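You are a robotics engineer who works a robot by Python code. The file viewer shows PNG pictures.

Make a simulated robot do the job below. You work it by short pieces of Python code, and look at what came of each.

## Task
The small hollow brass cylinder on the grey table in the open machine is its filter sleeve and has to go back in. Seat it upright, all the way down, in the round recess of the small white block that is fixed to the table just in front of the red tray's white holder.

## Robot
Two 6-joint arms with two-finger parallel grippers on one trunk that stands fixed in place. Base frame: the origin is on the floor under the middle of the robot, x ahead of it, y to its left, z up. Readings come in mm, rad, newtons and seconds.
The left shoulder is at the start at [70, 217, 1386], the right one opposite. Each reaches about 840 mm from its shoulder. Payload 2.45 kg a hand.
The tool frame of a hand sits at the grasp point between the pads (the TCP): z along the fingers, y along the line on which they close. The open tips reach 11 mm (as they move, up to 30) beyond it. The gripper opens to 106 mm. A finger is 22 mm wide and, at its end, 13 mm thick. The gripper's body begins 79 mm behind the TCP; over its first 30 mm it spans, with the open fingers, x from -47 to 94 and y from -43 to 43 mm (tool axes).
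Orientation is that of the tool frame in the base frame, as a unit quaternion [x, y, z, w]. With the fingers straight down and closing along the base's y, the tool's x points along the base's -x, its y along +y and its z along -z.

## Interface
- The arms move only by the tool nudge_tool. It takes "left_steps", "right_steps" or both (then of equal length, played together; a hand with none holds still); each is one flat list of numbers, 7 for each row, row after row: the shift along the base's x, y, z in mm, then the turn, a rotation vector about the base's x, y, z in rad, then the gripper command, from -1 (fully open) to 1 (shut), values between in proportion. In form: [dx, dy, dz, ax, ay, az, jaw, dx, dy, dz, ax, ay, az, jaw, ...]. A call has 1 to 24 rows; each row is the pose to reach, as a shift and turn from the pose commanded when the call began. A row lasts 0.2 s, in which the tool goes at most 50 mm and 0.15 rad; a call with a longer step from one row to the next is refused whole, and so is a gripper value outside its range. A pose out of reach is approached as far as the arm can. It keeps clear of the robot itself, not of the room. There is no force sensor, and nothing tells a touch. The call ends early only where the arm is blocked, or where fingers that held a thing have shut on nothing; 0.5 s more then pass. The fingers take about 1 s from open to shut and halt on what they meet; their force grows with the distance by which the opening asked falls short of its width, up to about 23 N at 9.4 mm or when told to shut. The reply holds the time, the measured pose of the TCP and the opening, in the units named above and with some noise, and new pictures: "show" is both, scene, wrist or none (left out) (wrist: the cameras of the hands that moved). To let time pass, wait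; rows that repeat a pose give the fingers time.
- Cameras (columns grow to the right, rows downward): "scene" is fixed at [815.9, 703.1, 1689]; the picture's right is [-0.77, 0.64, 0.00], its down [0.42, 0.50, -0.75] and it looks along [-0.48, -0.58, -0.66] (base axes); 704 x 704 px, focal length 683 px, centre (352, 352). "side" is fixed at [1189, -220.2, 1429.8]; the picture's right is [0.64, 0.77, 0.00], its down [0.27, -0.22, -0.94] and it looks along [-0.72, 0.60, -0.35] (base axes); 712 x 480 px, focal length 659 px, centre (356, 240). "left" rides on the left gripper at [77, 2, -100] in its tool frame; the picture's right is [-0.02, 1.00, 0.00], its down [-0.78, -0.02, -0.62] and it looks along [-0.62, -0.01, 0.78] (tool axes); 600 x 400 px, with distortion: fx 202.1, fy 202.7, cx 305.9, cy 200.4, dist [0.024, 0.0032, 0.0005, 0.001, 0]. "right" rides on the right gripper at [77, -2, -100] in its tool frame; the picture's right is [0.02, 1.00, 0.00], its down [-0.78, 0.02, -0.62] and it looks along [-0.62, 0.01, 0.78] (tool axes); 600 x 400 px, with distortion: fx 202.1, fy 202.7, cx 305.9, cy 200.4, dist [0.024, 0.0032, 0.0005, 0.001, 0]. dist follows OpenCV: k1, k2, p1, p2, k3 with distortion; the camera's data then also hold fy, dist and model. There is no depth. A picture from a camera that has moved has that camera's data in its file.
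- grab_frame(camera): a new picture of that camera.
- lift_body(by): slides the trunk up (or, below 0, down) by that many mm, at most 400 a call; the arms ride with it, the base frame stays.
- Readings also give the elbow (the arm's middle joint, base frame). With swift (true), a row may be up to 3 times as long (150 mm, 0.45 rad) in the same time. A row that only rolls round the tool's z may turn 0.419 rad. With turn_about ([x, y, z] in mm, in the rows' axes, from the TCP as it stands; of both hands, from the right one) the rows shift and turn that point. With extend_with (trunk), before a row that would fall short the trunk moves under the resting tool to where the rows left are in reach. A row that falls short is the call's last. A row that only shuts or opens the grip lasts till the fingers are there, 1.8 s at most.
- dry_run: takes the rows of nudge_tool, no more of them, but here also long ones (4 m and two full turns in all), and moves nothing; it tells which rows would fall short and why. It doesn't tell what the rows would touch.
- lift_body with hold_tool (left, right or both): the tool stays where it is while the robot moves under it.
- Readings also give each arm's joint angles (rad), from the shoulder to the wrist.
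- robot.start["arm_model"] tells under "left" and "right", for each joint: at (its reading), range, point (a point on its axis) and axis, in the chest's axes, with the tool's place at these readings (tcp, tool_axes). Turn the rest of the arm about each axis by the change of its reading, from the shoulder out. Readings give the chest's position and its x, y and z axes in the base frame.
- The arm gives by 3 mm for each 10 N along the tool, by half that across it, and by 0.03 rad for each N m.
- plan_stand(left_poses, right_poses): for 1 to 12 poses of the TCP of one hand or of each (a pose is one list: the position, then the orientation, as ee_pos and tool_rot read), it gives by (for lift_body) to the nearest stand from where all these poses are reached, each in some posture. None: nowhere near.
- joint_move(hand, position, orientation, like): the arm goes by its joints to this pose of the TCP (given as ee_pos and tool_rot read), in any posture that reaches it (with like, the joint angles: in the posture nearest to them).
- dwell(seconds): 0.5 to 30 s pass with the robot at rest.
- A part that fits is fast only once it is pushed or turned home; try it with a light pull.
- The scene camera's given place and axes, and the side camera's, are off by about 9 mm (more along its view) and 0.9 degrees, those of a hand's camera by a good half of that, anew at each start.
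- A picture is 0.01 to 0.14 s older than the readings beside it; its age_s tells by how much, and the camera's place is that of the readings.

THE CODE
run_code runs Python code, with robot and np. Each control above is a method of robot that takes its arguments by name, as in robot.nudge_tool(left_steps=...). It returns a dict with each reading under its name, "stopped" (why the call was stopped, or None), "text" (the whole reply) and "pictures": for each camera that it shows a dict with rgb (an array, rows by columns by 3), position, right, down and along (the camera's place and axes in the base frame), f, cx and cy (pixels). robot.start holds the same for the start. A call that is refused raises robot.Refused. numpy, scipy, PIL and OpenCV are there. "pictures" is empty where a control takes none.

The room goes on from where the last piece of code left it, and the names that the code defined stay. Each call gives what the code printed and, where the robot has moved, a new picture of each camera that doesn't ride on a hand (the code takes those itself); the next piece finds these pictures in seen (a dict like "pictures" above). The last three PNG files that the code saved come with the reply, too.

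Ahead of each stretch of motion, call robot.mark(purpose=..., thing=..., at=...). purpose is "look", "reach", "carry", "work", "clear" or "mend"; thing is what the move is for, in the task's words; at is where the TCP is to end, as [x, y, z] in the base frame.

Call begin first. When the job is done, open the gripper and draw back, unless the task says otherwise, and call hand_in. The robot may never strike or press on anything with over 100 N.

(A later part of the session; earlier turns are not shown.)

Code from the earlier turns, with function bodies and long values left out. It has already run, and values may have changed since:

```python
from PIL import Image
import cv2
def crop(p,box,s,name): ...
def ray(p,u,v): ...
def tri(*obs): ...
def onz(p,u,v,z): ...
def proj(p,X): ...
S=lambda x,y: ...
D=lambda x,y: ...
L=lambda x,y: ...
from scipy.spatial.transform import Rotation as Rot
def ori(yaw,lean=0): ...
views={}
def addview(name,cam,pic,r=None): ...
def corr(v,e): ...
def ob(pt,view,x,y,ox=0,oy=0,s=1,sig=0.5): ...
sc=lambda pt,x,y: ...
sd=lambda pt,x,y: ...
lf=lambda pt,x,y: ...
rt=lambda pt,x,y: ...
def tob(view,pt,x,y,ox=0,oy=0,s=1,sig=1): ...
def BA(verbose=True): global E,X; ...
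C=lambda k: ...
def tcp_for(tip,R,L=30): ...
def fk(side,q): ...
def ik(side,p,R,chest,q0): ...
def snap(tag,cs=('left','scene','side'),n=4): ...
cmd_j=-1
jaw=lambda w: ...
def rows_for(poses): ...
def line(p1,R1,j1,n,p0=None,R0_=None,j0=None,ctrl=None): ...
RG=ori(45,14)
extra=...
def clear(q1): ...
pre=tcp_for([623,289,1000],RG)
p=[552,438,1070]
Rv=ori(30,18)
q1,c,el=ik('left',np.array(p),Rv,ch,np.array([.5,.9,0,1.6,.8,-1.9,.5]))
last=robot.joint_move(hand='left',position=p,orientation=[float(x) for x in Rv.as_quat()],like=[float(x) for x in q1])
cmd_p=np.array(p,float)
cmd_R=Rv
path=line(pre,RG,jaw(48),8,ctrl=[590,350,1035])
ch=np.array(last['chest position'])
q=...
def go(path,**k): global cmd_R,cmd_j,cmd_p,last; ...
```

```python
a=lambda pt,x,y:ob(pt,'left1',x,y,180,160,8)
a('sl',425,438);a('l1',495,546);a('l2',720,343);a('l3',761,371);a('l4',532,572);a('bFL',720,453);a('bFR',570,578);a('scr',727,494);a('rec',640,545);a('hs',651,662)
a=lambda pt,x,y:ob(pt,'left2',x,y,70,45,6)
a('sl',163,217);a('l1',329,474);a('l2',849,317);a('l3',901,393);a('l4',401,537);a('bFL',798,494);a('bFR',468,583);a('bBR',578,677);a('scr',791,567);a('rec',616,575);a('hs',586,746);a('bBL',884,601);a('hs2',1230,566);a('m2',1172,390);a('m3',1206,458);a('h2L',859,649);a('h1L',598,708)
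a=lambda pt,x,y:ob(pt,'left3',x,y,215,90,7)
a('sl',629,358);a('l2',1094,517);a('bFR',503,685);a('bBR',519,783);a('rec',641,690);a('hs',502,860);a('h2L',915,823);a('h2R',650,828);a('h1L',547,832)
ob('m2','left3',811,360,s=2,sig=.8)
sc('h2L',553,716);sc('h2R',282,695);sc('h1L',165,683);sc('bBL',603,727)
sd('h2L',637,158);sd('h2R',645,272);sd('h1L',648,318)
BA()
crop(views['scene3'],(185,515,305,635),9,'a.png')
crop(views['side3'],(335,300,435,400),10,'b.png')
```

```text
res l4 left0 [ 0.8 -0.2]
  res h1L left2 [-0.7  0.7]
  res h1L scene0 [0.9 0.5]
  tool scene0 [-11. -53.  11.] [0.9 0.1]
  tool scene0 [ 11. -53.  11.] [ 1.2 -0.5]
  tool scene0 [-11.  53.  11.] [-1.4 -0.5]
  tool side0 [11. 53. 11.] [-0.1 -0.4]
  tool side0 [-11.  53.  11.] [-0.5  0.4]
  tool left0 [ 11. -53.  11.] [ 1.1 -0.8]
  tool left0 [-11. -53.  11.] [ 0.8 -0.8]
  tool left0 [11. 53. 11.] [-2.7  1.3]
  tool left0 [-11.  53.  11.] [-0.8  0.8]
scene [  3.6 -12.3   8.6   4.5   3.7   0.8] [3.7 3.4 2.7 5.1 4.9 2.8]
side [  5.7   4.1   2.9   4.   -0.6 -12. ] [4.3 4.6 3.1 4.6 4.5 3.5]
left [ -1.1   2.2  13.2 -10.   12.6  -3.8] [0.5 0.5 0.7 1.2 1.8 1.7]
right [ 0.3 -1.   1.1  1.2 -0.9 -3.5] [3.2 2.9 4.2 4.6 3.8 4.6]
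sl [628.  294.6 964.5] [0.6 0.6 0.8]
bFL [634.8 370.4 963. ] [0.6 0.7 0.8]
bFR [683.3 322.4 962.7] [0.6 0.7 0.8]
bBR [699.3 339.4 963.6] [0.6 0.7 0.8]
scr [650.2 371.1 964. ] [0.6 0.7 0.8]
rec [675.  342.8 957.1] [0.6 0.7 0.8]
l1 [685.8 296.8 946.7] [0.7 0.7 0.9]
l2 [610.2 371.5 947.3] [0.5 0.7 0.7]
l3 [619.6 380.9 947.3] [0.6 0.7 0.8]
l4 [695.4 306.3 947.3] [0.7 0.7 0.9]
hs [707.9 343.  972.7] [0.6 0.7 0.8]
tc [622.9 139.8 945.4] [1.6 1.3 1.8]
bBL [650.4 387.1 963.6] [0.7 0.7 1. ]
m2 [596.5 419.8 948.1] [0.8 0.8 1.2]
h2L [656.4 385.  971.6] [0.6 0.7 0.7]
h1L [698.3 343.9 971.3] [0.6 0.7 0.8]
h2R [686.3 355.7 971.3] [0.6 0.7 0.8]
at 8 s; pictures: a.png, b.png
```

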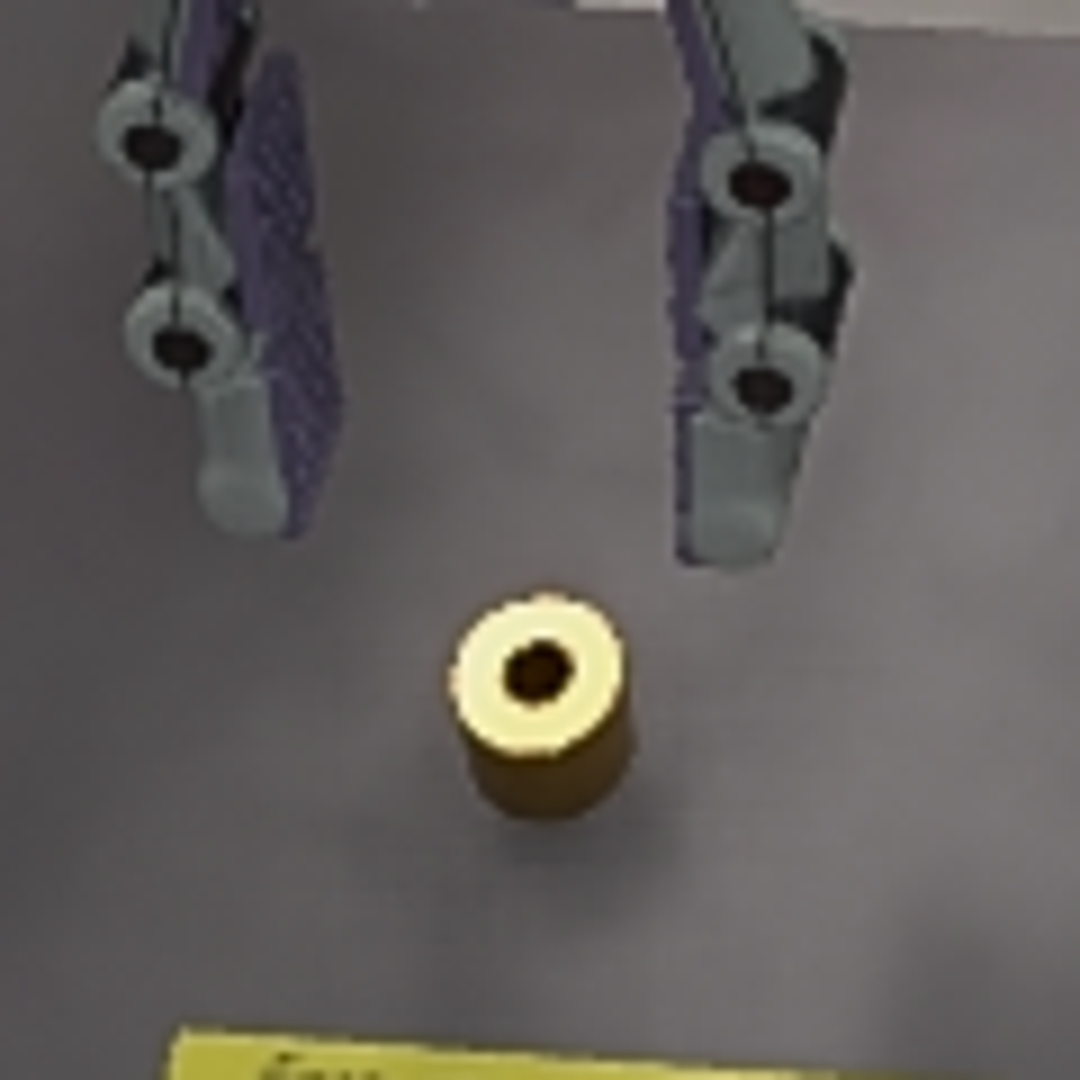

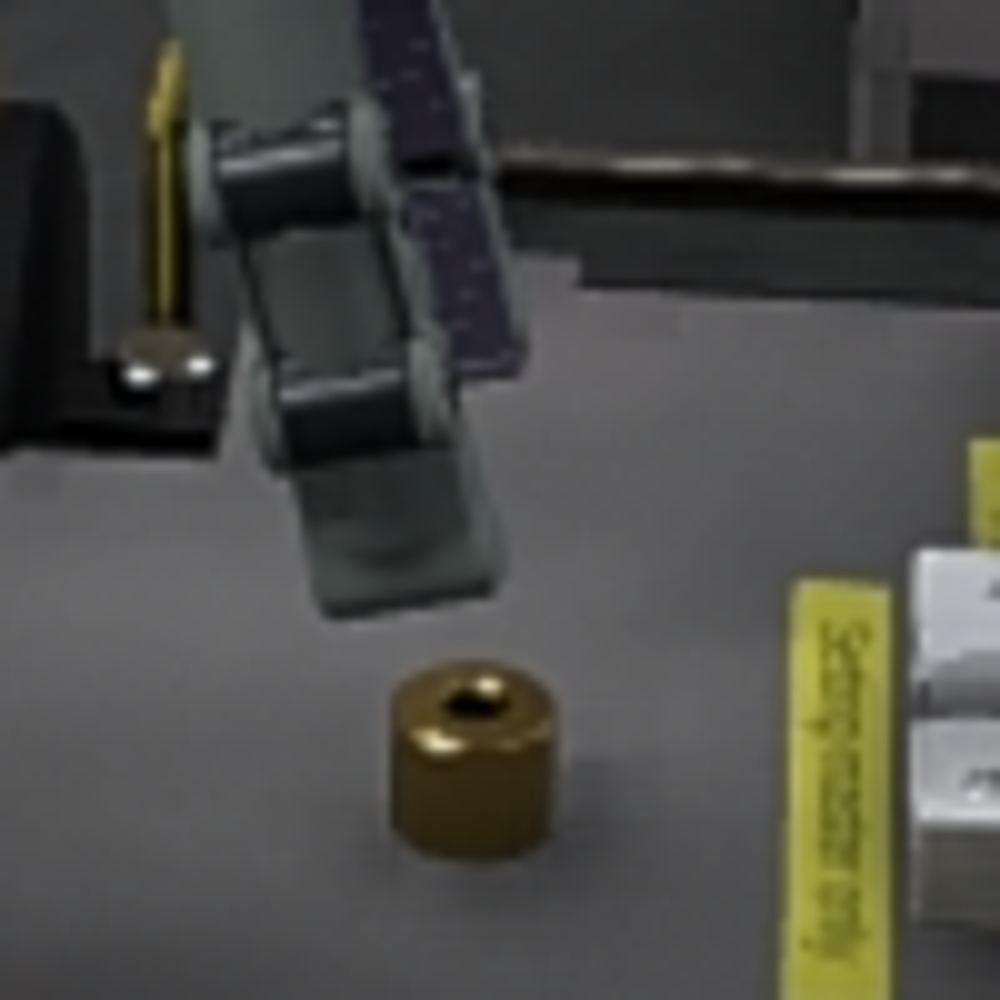

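```python
def O(view,x,y,ox=0,oy=0,s=1): return (C(view),ox+x/s-.5,oy+y/s-.5)
S3=lambda x,y:O('scene3',x,y,185,515,9);D3=lambda x,y:O('side3',x,y,335,300,10);L3=lambda x,y:O('left3',x,y,215,90,7)
v=views['left3'];tt=lambda P_:v['R'].inv().apply(P_-v['tcp']).round(1)
for n,o in [('+y -x',[S3(680,562),D3(525,373),L3(855,620)]),('-y -x',[S3(303,537),L3(385,628)]),('-y +x',[S3(345,400),L3(358,428)])]:
    p_,e=tri(*o);print(n,p_,e,tt(p_))
def circ(pts):
    pts=np.array(pts)[:,:2];A=np.c_[2*pts,np.ones(len(pts))];s=np.linalg.lstsq(A,(pts**2).sum(1),rcond=None)[0]
    return s[:2].round(1),round(2*np.sqrt(s[2]+s[0]**2+s[1]**2),1)
print('sleeve',circ([onz(*L3(x,y),964.3) for x,y in [(533,355),(725,355),(629,437),(629,272)]]))
print('recess rim',circ([onz(*L3(x,y),963.2) for x,y in [(541,712),(742,710),(600,765),(688,765),(552,685),(730,683)]]))
def overlay(view,box,s,name,curves):
    im=Image.fromarray(np.asarray(views[view]['rgb']).astype(np.uint8)).crop(box);im=np.array(im.resize((im.width*s,im.height*s),Image.BICUBIC))
    for pts,col in curves:
        uv=(proj(C(view),pts)+.5-box[:2])*s
        cv2.polylines(im,[uv.round().astype(np.int32)],True,col,1,cv2.LINE_AA)
    Image.fromarray(im).save(name)
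ring=lambda c,z,d:np.array([[c[0]+d/2*np.cos(t),c[1]+d/2*np.sin(t),z] for t in np.linspace(0,6.283,60)])
cur=[(ring(X['sl'],964.5,22.5),(255,0,0)),(ring(X['sl'],946.6,22.5),(0,255,0)),(ring(X['rec'],956.5,31),(0,200,0)),(ring(X['rec'],963.2,31),(255,0,0))]
for sy in(-1,1): cur.append((v['tcp']+v['R'].apply([[11,sy*23,28.5],[-11,sy*23,28.5],[-11,sy*23,2],[11,sy*23,2]]),(0,255,255)))
overlay('left3',(255,100,355,220),9,'a.png',cur);overlay('scene3',(195,545,295,680),8,'b.png',cur);overlay('side3',(355,310,465,410),10,'c.png',cur)
```

```text
+y -x [ 615.4  313.6 1001.8] [0.0, 0.3, 0.3] [-12.1  21.5  31.5]
-y -x [ 649.4  280.2 1001.6] [0.1, 0.1] [-12.7 -26.2  31.6]
-y +x [633.8 264.8 997.5] [0.3, 0.3] [  9.6 -26.1  30.4]
sleeve (array([628.3, 295. ]), np.float64(22.3))
recess rim (array([673.5, 341.4]), np.float64(30.0))
at 8 s; pictures: a.png, b.png, c.png
```

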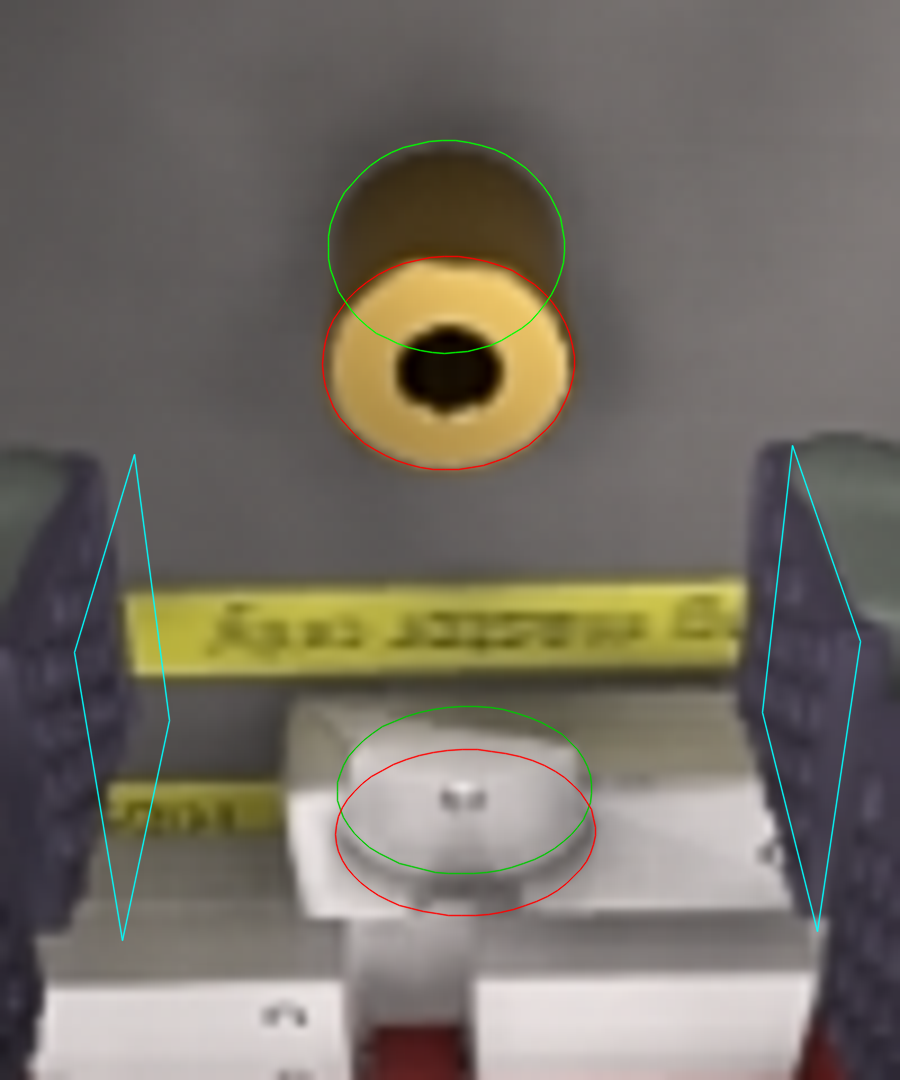

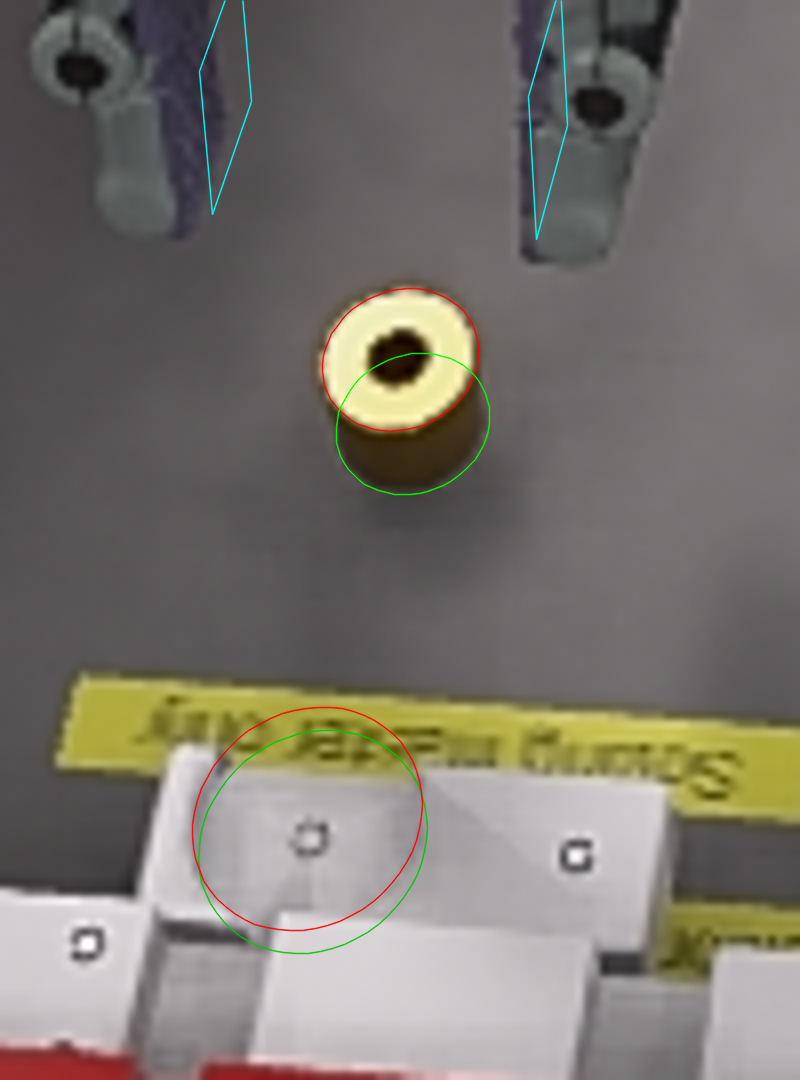

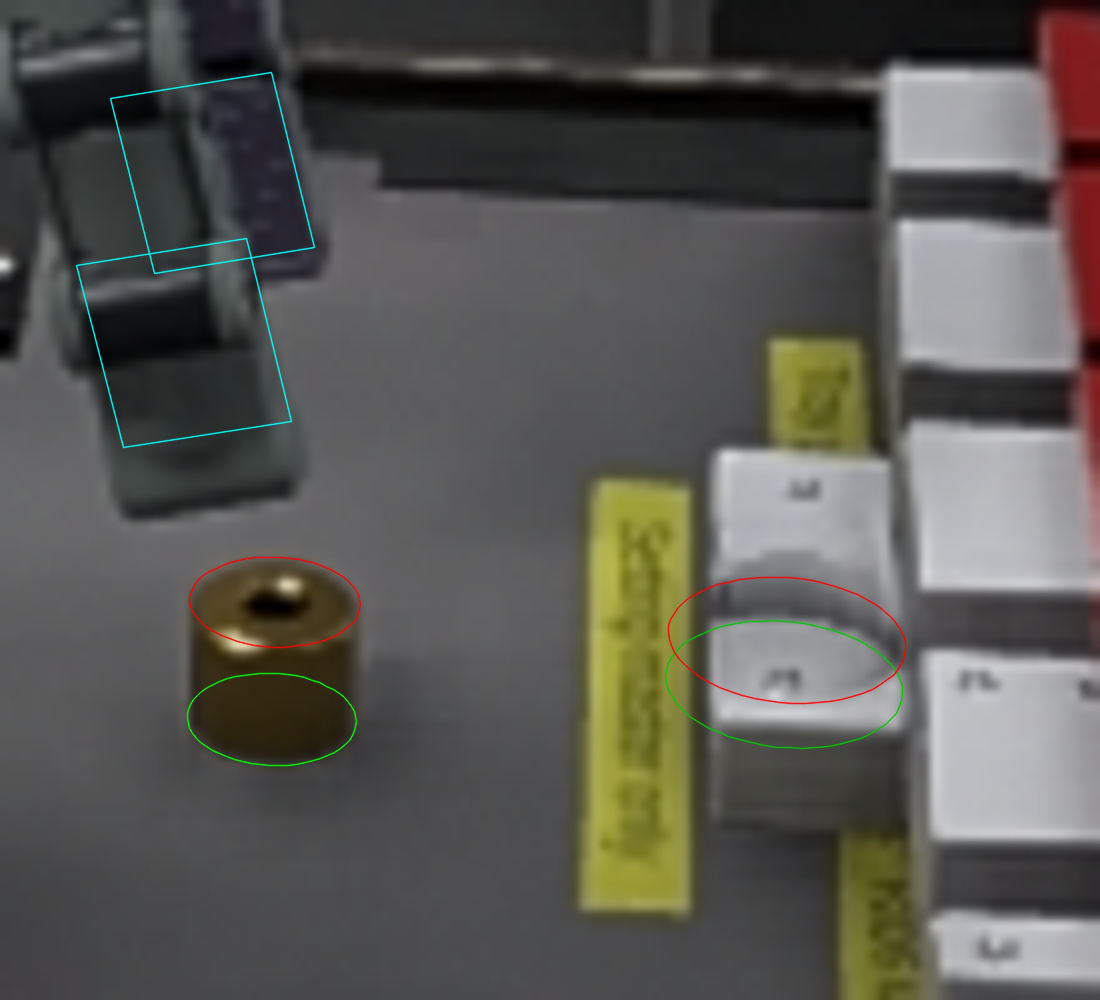

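```python
g=cmd_p+[3.4,5.4,-40.4]
robot.mark(purpose='reach',thing='brass filter sleeve',at=[float(x) for x in g])
go(line(g,RG,cmd_j,5,ctrl=cmd_p+[3.4,5.4,-15]))
snap('4')
def pads(view,w,L):
    v=views[view];return [(v['tcp']+v['R'].apply(np.array([[11,sy*w/2,L],[-11,sy*w/2,L],[-11,sy*w/2,L-27],[11,sy*w/2,L-27]])+[-1.4,-2.3,0]),(0,255,255)) for sy in (-1,1)]
cur=[(ring(X['sl'],964.5,22.3),(255,0,0)),(ring(X['sl'],947,22.3),(0,255,0))]+pads('left4',47.5,31)
v=views['left4'];print('tip centre',v['tcp']+v['R'].apply([-1.4,-2.3,31]))
overlay('left4',(255,125,355,225),9,'a.png',cur);overlay('scene4',(195,545,295,645),9,'b.png',cur);overlay('side4',(345,325,455,405),10,'c.png',cur)
```

```text
stopped None cmd [621.3 289.3 988.7] at [622.0, 289.0, 989.2] w 46.0 rot err [ 0.001  0.006 -0.004] [0.693, 0.091, 0.0, 1.349, -0.098, -1.862, 0.695] chest [2.8, 0.2, 1291.6] right [307.3, -303.2, 1319.4]
tip centre [629.72230733 293.63453679 959.41515422]
at 9 s; pictures: scene, side, a.png, b.png, c.png
```

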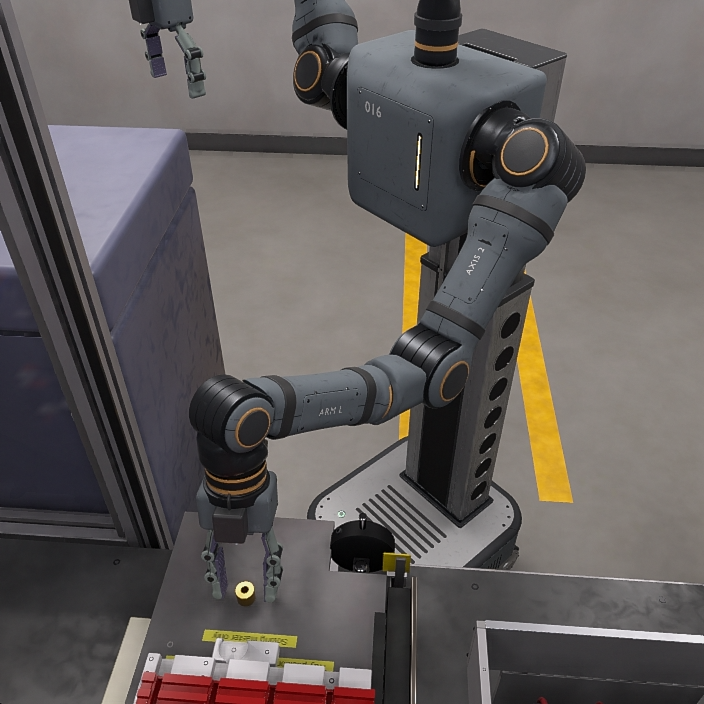

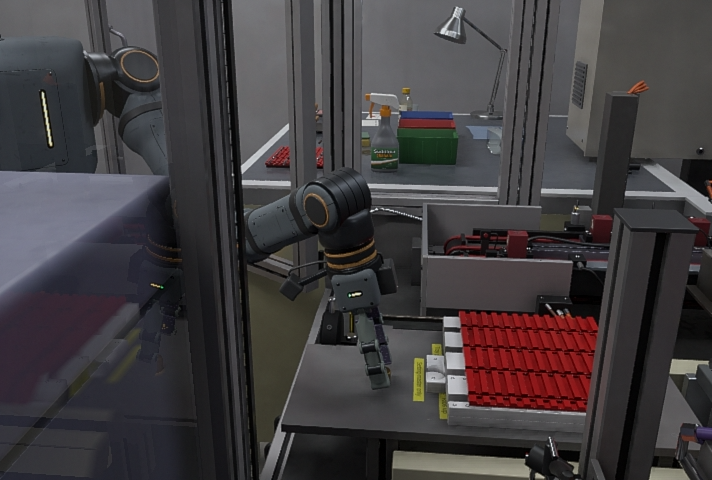

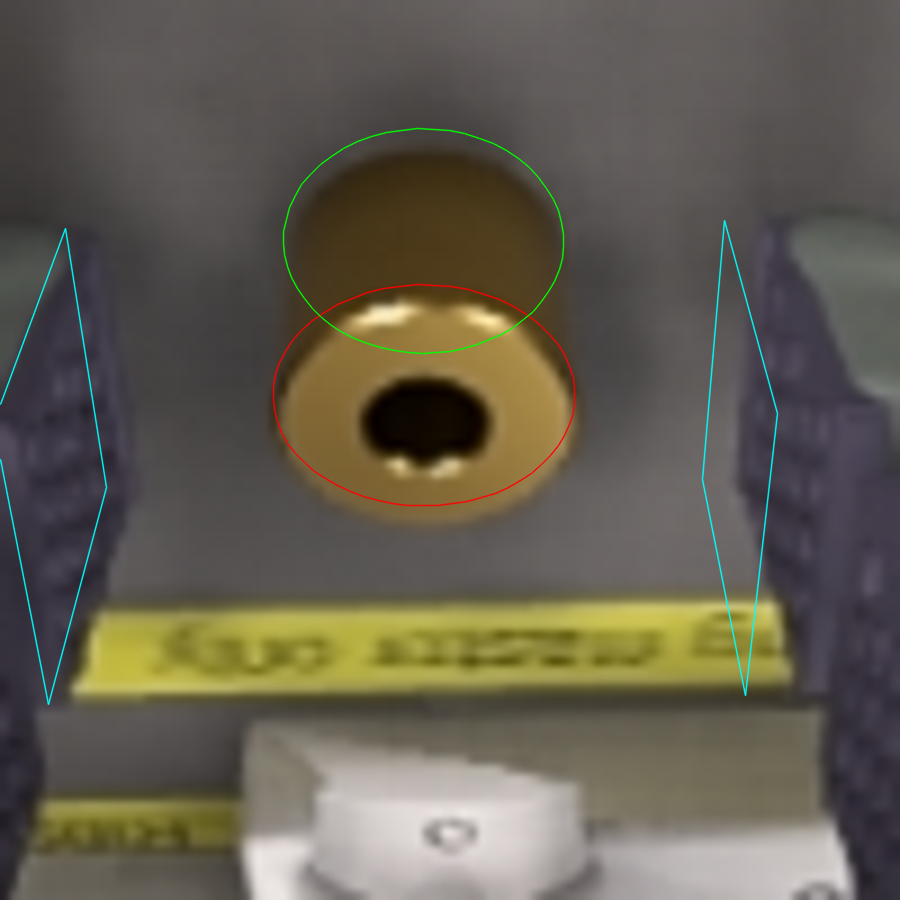

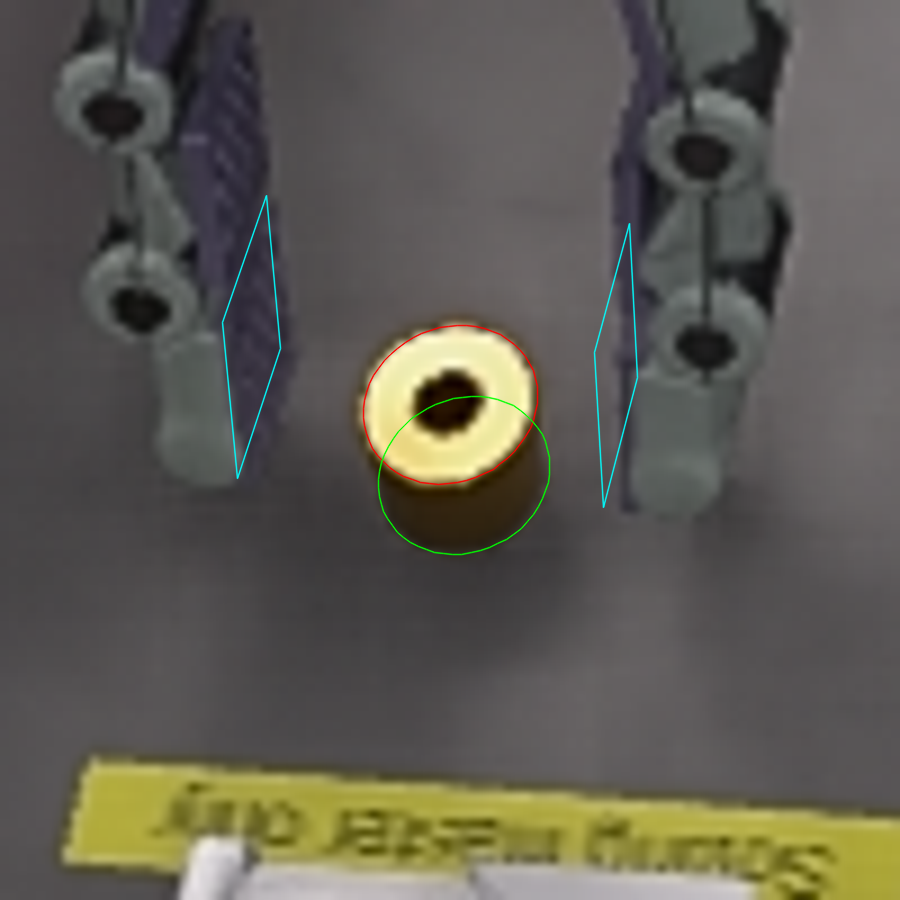

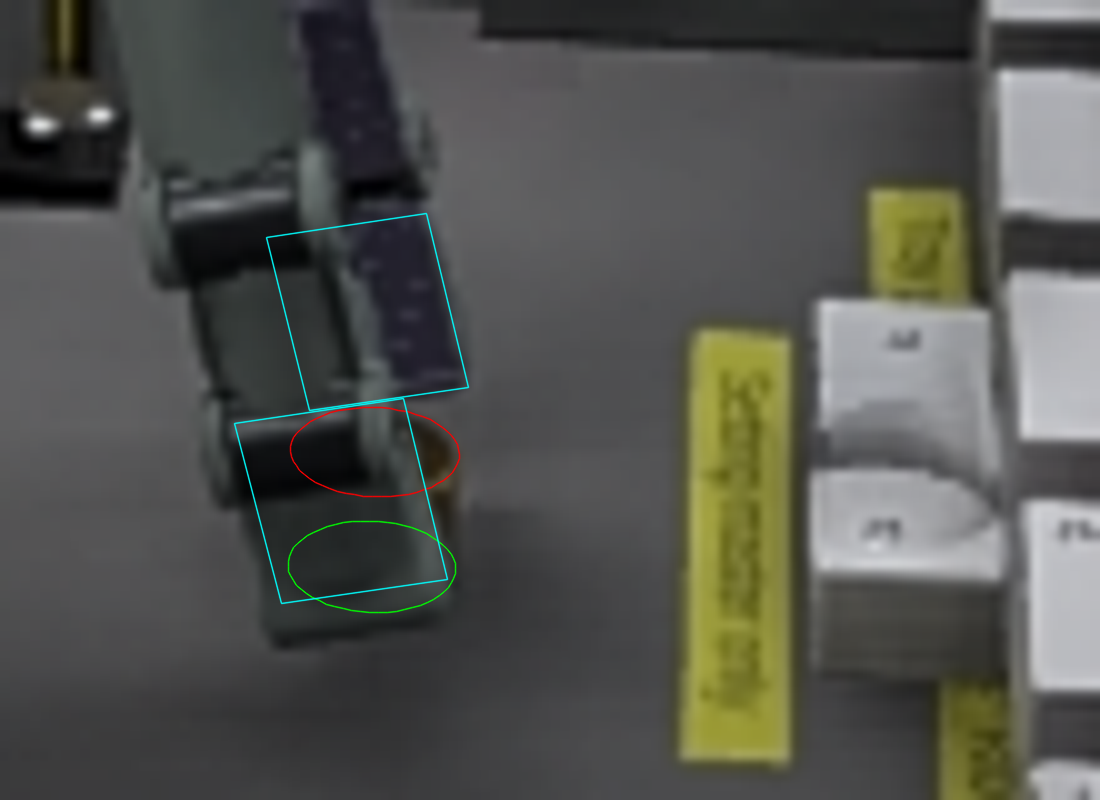

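```python
S4=lambda x,y:O('scene4',x,y,195,545,9);D4=lambda x,y:O('side4',x,y,345,325,10);L4=lambda x,y:O('left4',x,y,255,125,9)
def shift(v0,v1,box,guess,rad=6):
    a=np.asarray(views[v0]['rgb'],np.float32);b=np.asarray(views[v1]['rgb'],np.float32);k=8
    up=lambda im:cv2.resize(im,None,fx=k,fy=k,interpolation=cv2.INTER_CUBIC)
    x0,y0,x1,y1=box;gx,gy=guess
    m=cv2.matchTemplate(up(b[y0+gy-rad:y1+gy+rad,x0+gx-rad:x1+gx+rad]),up(a[y0:y1,x0:x1]),cv2.TM_CCOEFF_NORMED)
    _,mx,_,l=cv2.minMaxLoc(m);return np.array(l)/k-rad+guess,round(mx,2)
s1=shift('scene3','scene4',(263,528,278,572),(4,26));s2=shift('side3','side4',(360,312,378,352),(6,28));print(s1,s2)
p3=tri(S3(680,562),D3(525,373))[0]
a=S3(680,562);b=D3(525,373)
p4=tri((a[0],a[1]+s1[0][0],a[2]+s1[0][1]),(b[0],b[1]+s2[0][0]*.945,b[2]+s2[0][1]*.945));print(p3,p4,p4[0]-p3)
print(tri(S4(622,510),D4(463,390)))
print('cam shift',views['left4']['position']-views['left3']['position'])
for k in ['left0','left1','left2','left3','left4']:
    v=views[k];print(k,v['R'].inv().apply(v['position']-v['tcp']).round(1))
for i in range(4): print(robot.grab_frame(camera='left')['pictures']['left']['position'])
print('sleeve by left4+scene',tri(L4(426,420),S4(448,403)))
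```

```text
(array([ 3.5, 26. ]), 0.87) (array([ 4.875, 29.125]), 0.91)
[ 615.4  313.5 1001.6] (array([619.3, 320. , 959. ]), [0.1, 0.1]) [  3.9   6.5 -42.6]
(array([618.5, 319. , 960.4]), [0.1, 0.1])
cam shift [  2.7   5.8 -39.1]
left0 [ 76.6   3.6 -99.9]
left1 [  77.7    3.7 -100.8]
left2 [ 77.    2.3 -99.2]
left3 [ 76.1   0.8 -99.6]
left4 [  76.4    3.5 -100.8]
[ 550.1  222.  1068.9]
[ 550.1  222.  1068.9]
[ 550.1  222.  1068.9]
[ 550.1  222.  1068.9]
sleeve by left4+scene (array([628.5, 295.1, 965.7]), [0.1, 0.1])
at 9 s; pictures: none, as the robot has not moved
```

```python
g=cmd_p+[0,0,0.8]
robot.mark(purpose='reach',thing='brass filter sleeve',at=[float(x) for x in g])
go([(g,RG,jaw(32)),(g,RG,jaw(13))])
snap('5')
cur=[(ring(X['sl'],964.5,22.3),(255,0,0)),(ring(X['sl'],947,22.3),(0,255,0))]
overlay('left5',(255,125,355,245),9,'a.png',[]);overlay('scene5',(195,545,295,645),9,'b.png',cur);overlay('side5',(345,325,455,405),10,'c.png',cur)
```

```text
stopped None cmd [621.3 289.3 989.5] at [621.7, 290.1, 989.8] w 21.1 rot err [-0.003  0.005 -0.002] [0.693, 0.094, 0.0, 1.351, -0.089, -1.862, 0.696] chest [2.9, 0.2, 1291.6] right [307.4, -303.2, 1319.4]
at 11 s; pictures: scene, side, a.png, b.png, c.png
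```

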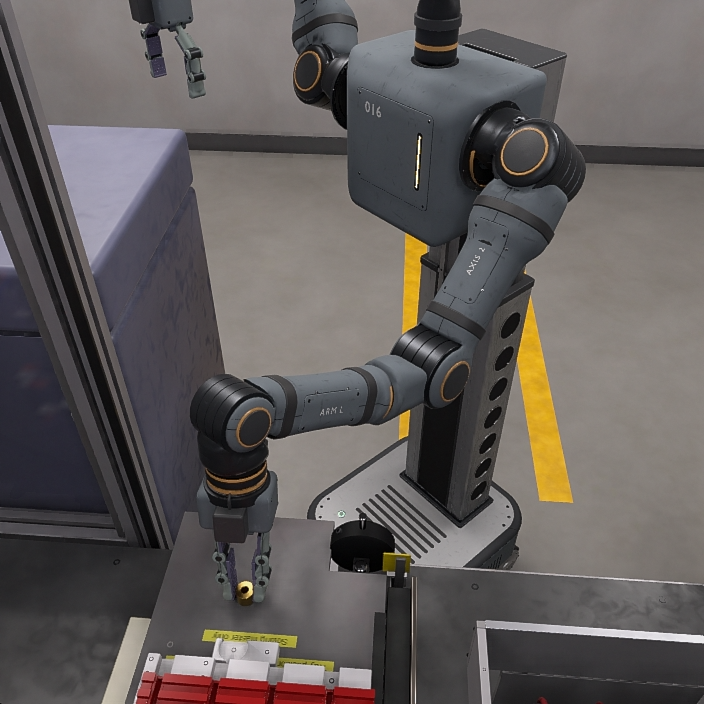

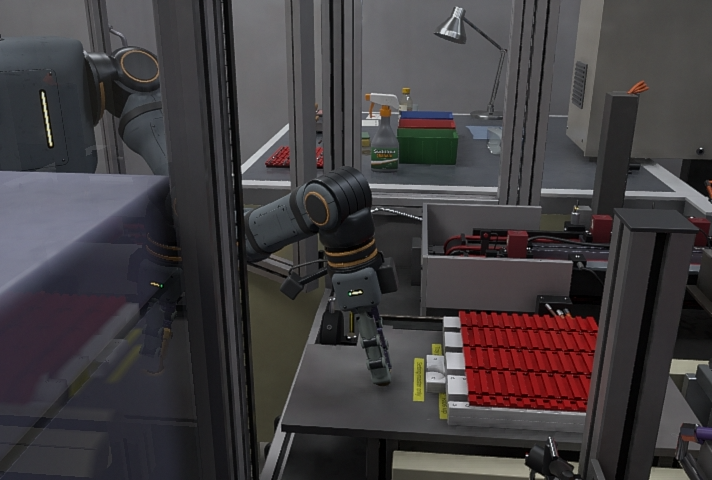

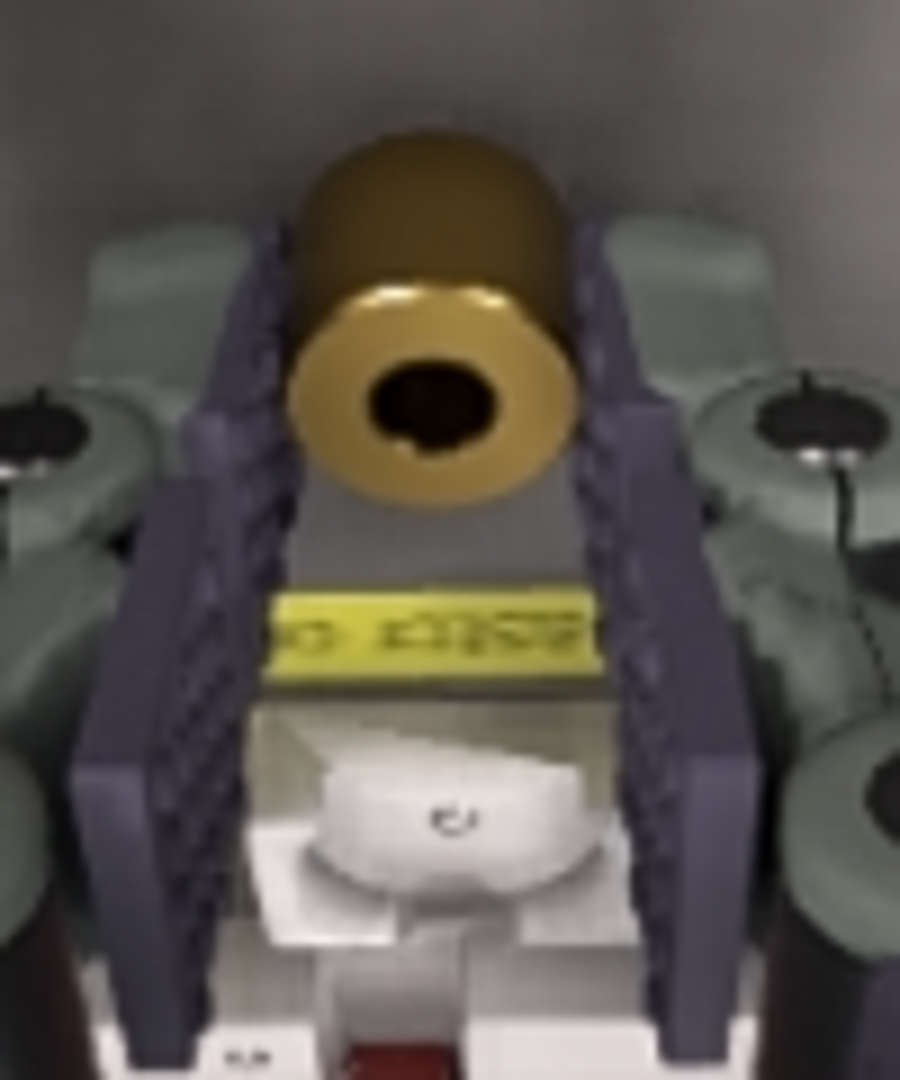

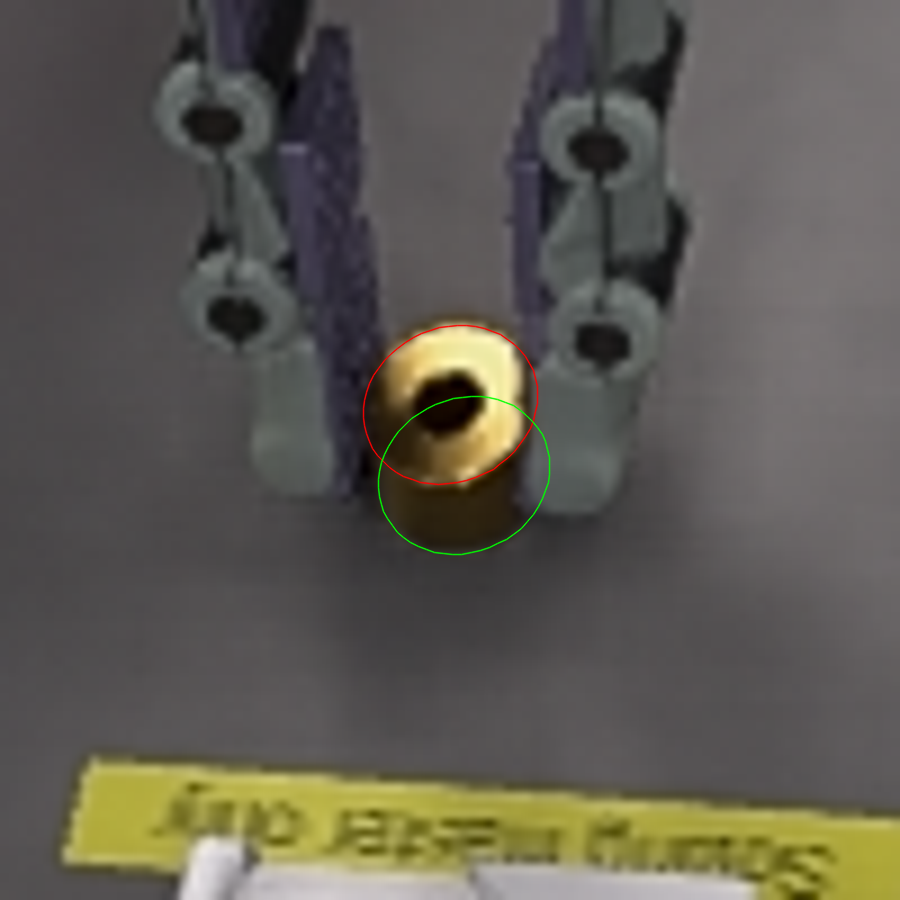

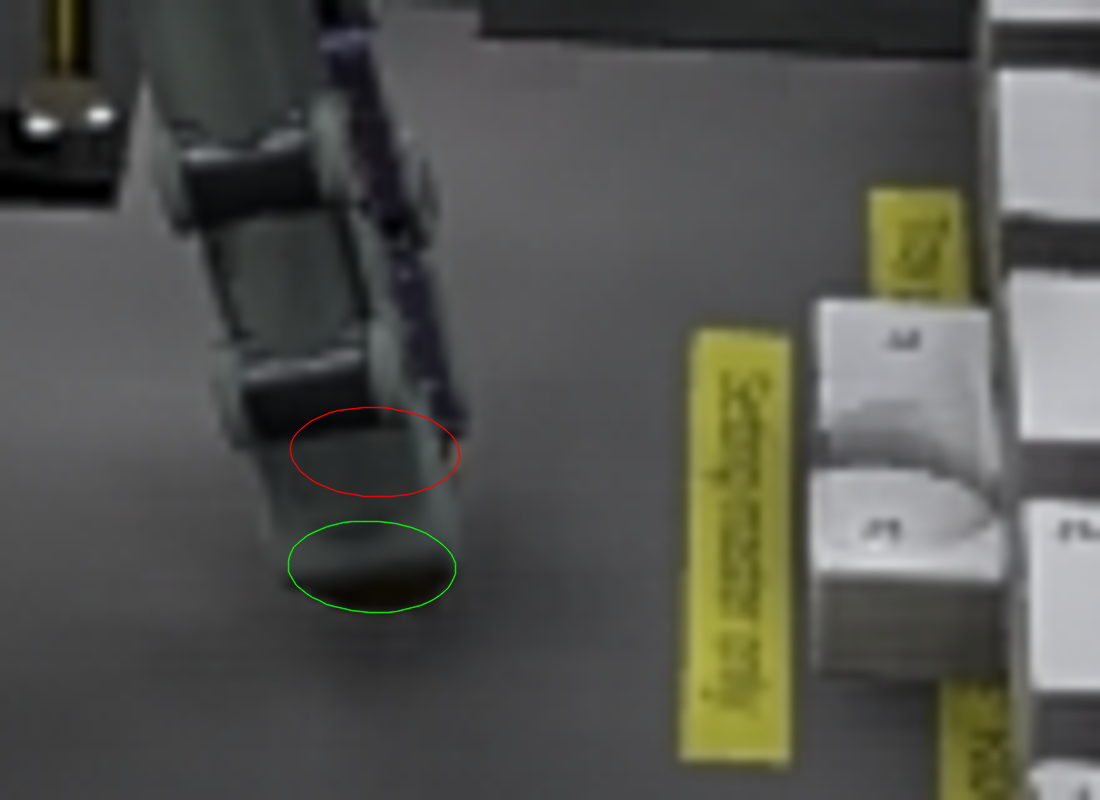

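```python
g0=cmd_p.copy()
h=g0+[47.0,48.2,24]
robot.mark(purpose='carry',thing='brass filter sleeve',at=[float(x) for x in h])
go(line(h,RG,cmd_j,8,ctrl=g0+[0,0,42]))
snap('6')
cur=[(ring(X['rec'],964.5+24,22.3),(255,0,0)),(ring(X['rec'],947+24,22.3),(0,255,0)),(ring(X['rec'],956.7,22.3),(0,0,255))]
overlay('left6',(255,105,355,225),9,'a.png',cur);overlay('scene6',(180,585,280,685),9,'b.png',cur);overlay('side6',(385,315,485,405),10,'c.png',cur)
```

```text
stopped None cmd [ 668.3  337.5 1013.5] at [667.5, 338.0, 1013.8] w 21.1 rot err [ 0.002  0.003 -0.004] [0.908, 0.173, 0.0, 1.038, -0.044, -1.758, 0.644] chest [3.3, 0.5, 1291.6] right [307.5, -302.9, 1319.5]
at 13 s; pictures: scene, side, a.png, b.png, c.png
```

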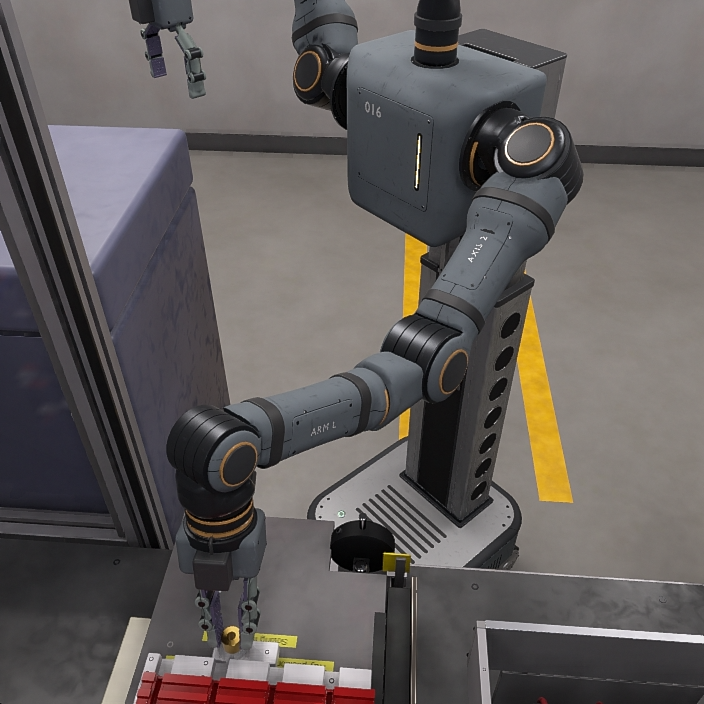

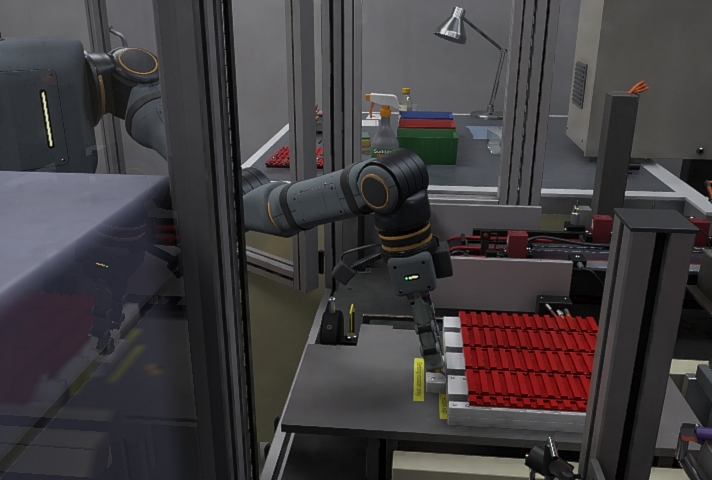

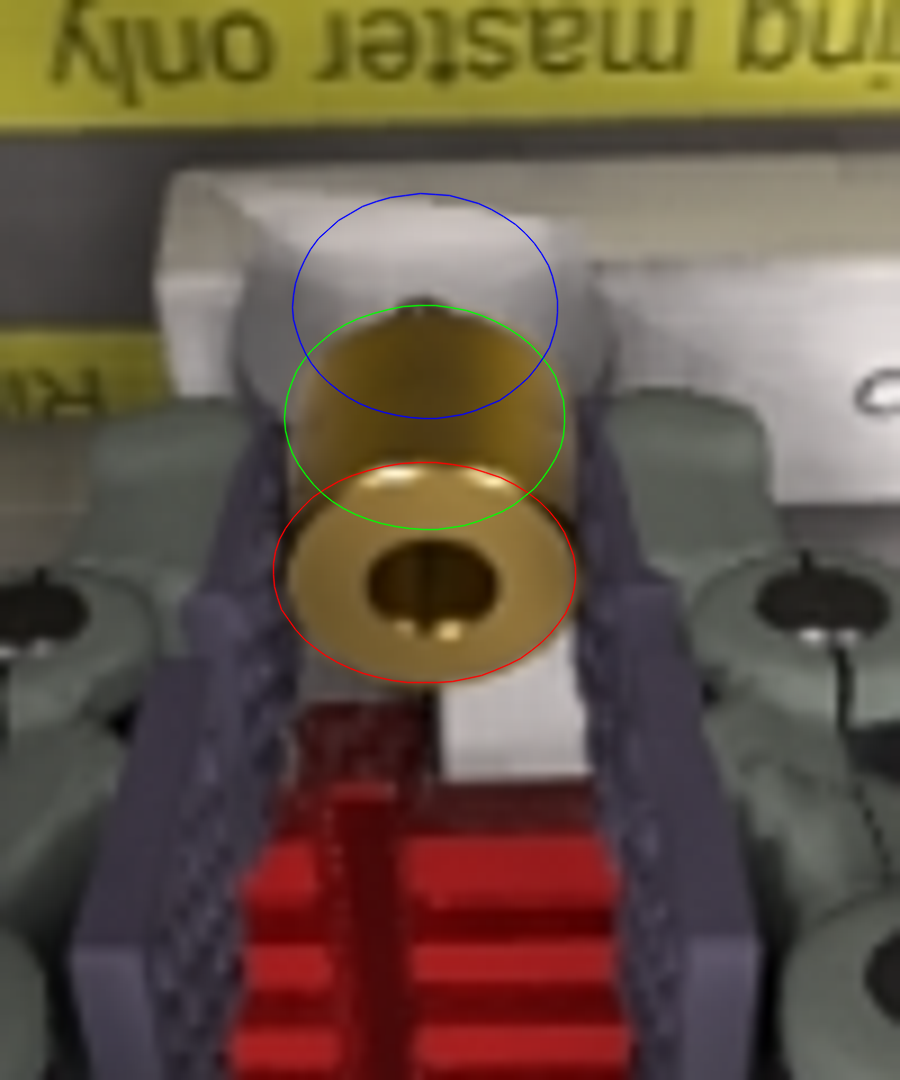

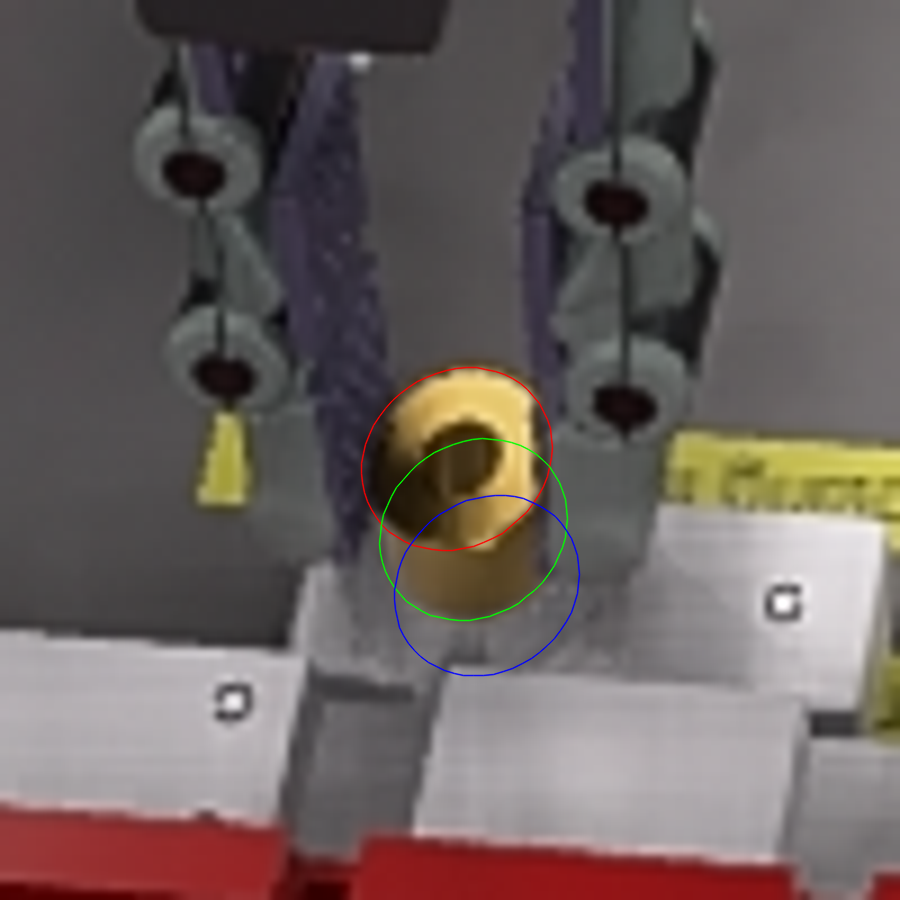

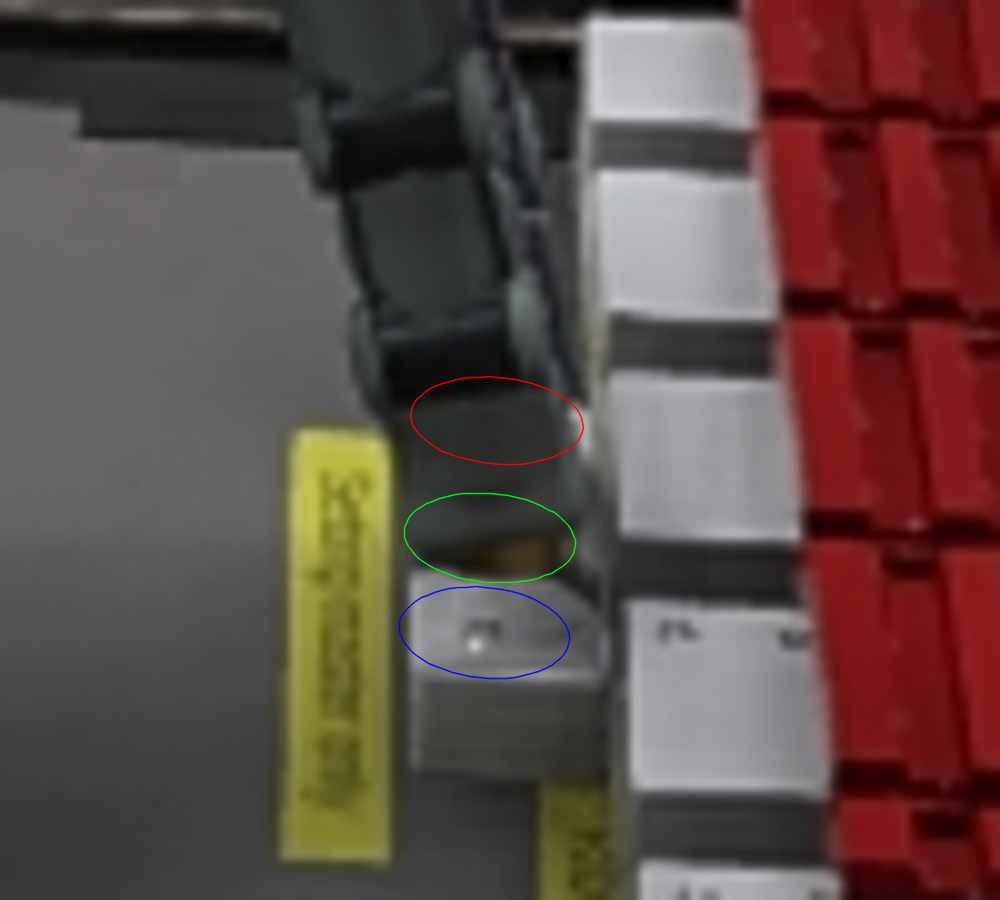

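```python
d=cmd_p+[0.8,0.1,-16.2]
robot.mark(purpose='carry',thing='brass filter sleeve',at=[float(x) for x in d])
go(line(d,RG,cmd_j,6))
snap('7')
cur=[(ring(X['rec'],956.7+17.5,22.3),(255,0,0)),(ring(X['rec'],956.7,22.3),(0,0,255))]
overlay('left7',(255,105,355,225),9,'a.png',cur);overlay('scene7',(180,585,280,685),9,'b.png',cur);overlay('side7',(385,315,485,405),10,'c.png',cur)
print('sleeve shift in hand',shift('left6','left7',(293,162,313,179),(0,0)))
print('hand shift side',shift('side6','side7',(415,325,435,355),(0,11)))
```

```text
stopped None cmd [669.1 337.6 997.3] at [669.9, 338.3, 999.4] w 21.1 rot err [ 0.005  0.001 -0.001] [0.895, 0.171, 0.0, 1.014, -0.045, -1.717, 0.649] chest [2.4, 0.3, 1291.7] right [307.3, -303.4, 1318.8]
sleeve shift in hand (array([0., 0.]), 0.99)
hand shift side (array([1. , 9.5]), 0.88)
at 14 s; pictures: scene, side, a.png, b.png, c.png
```

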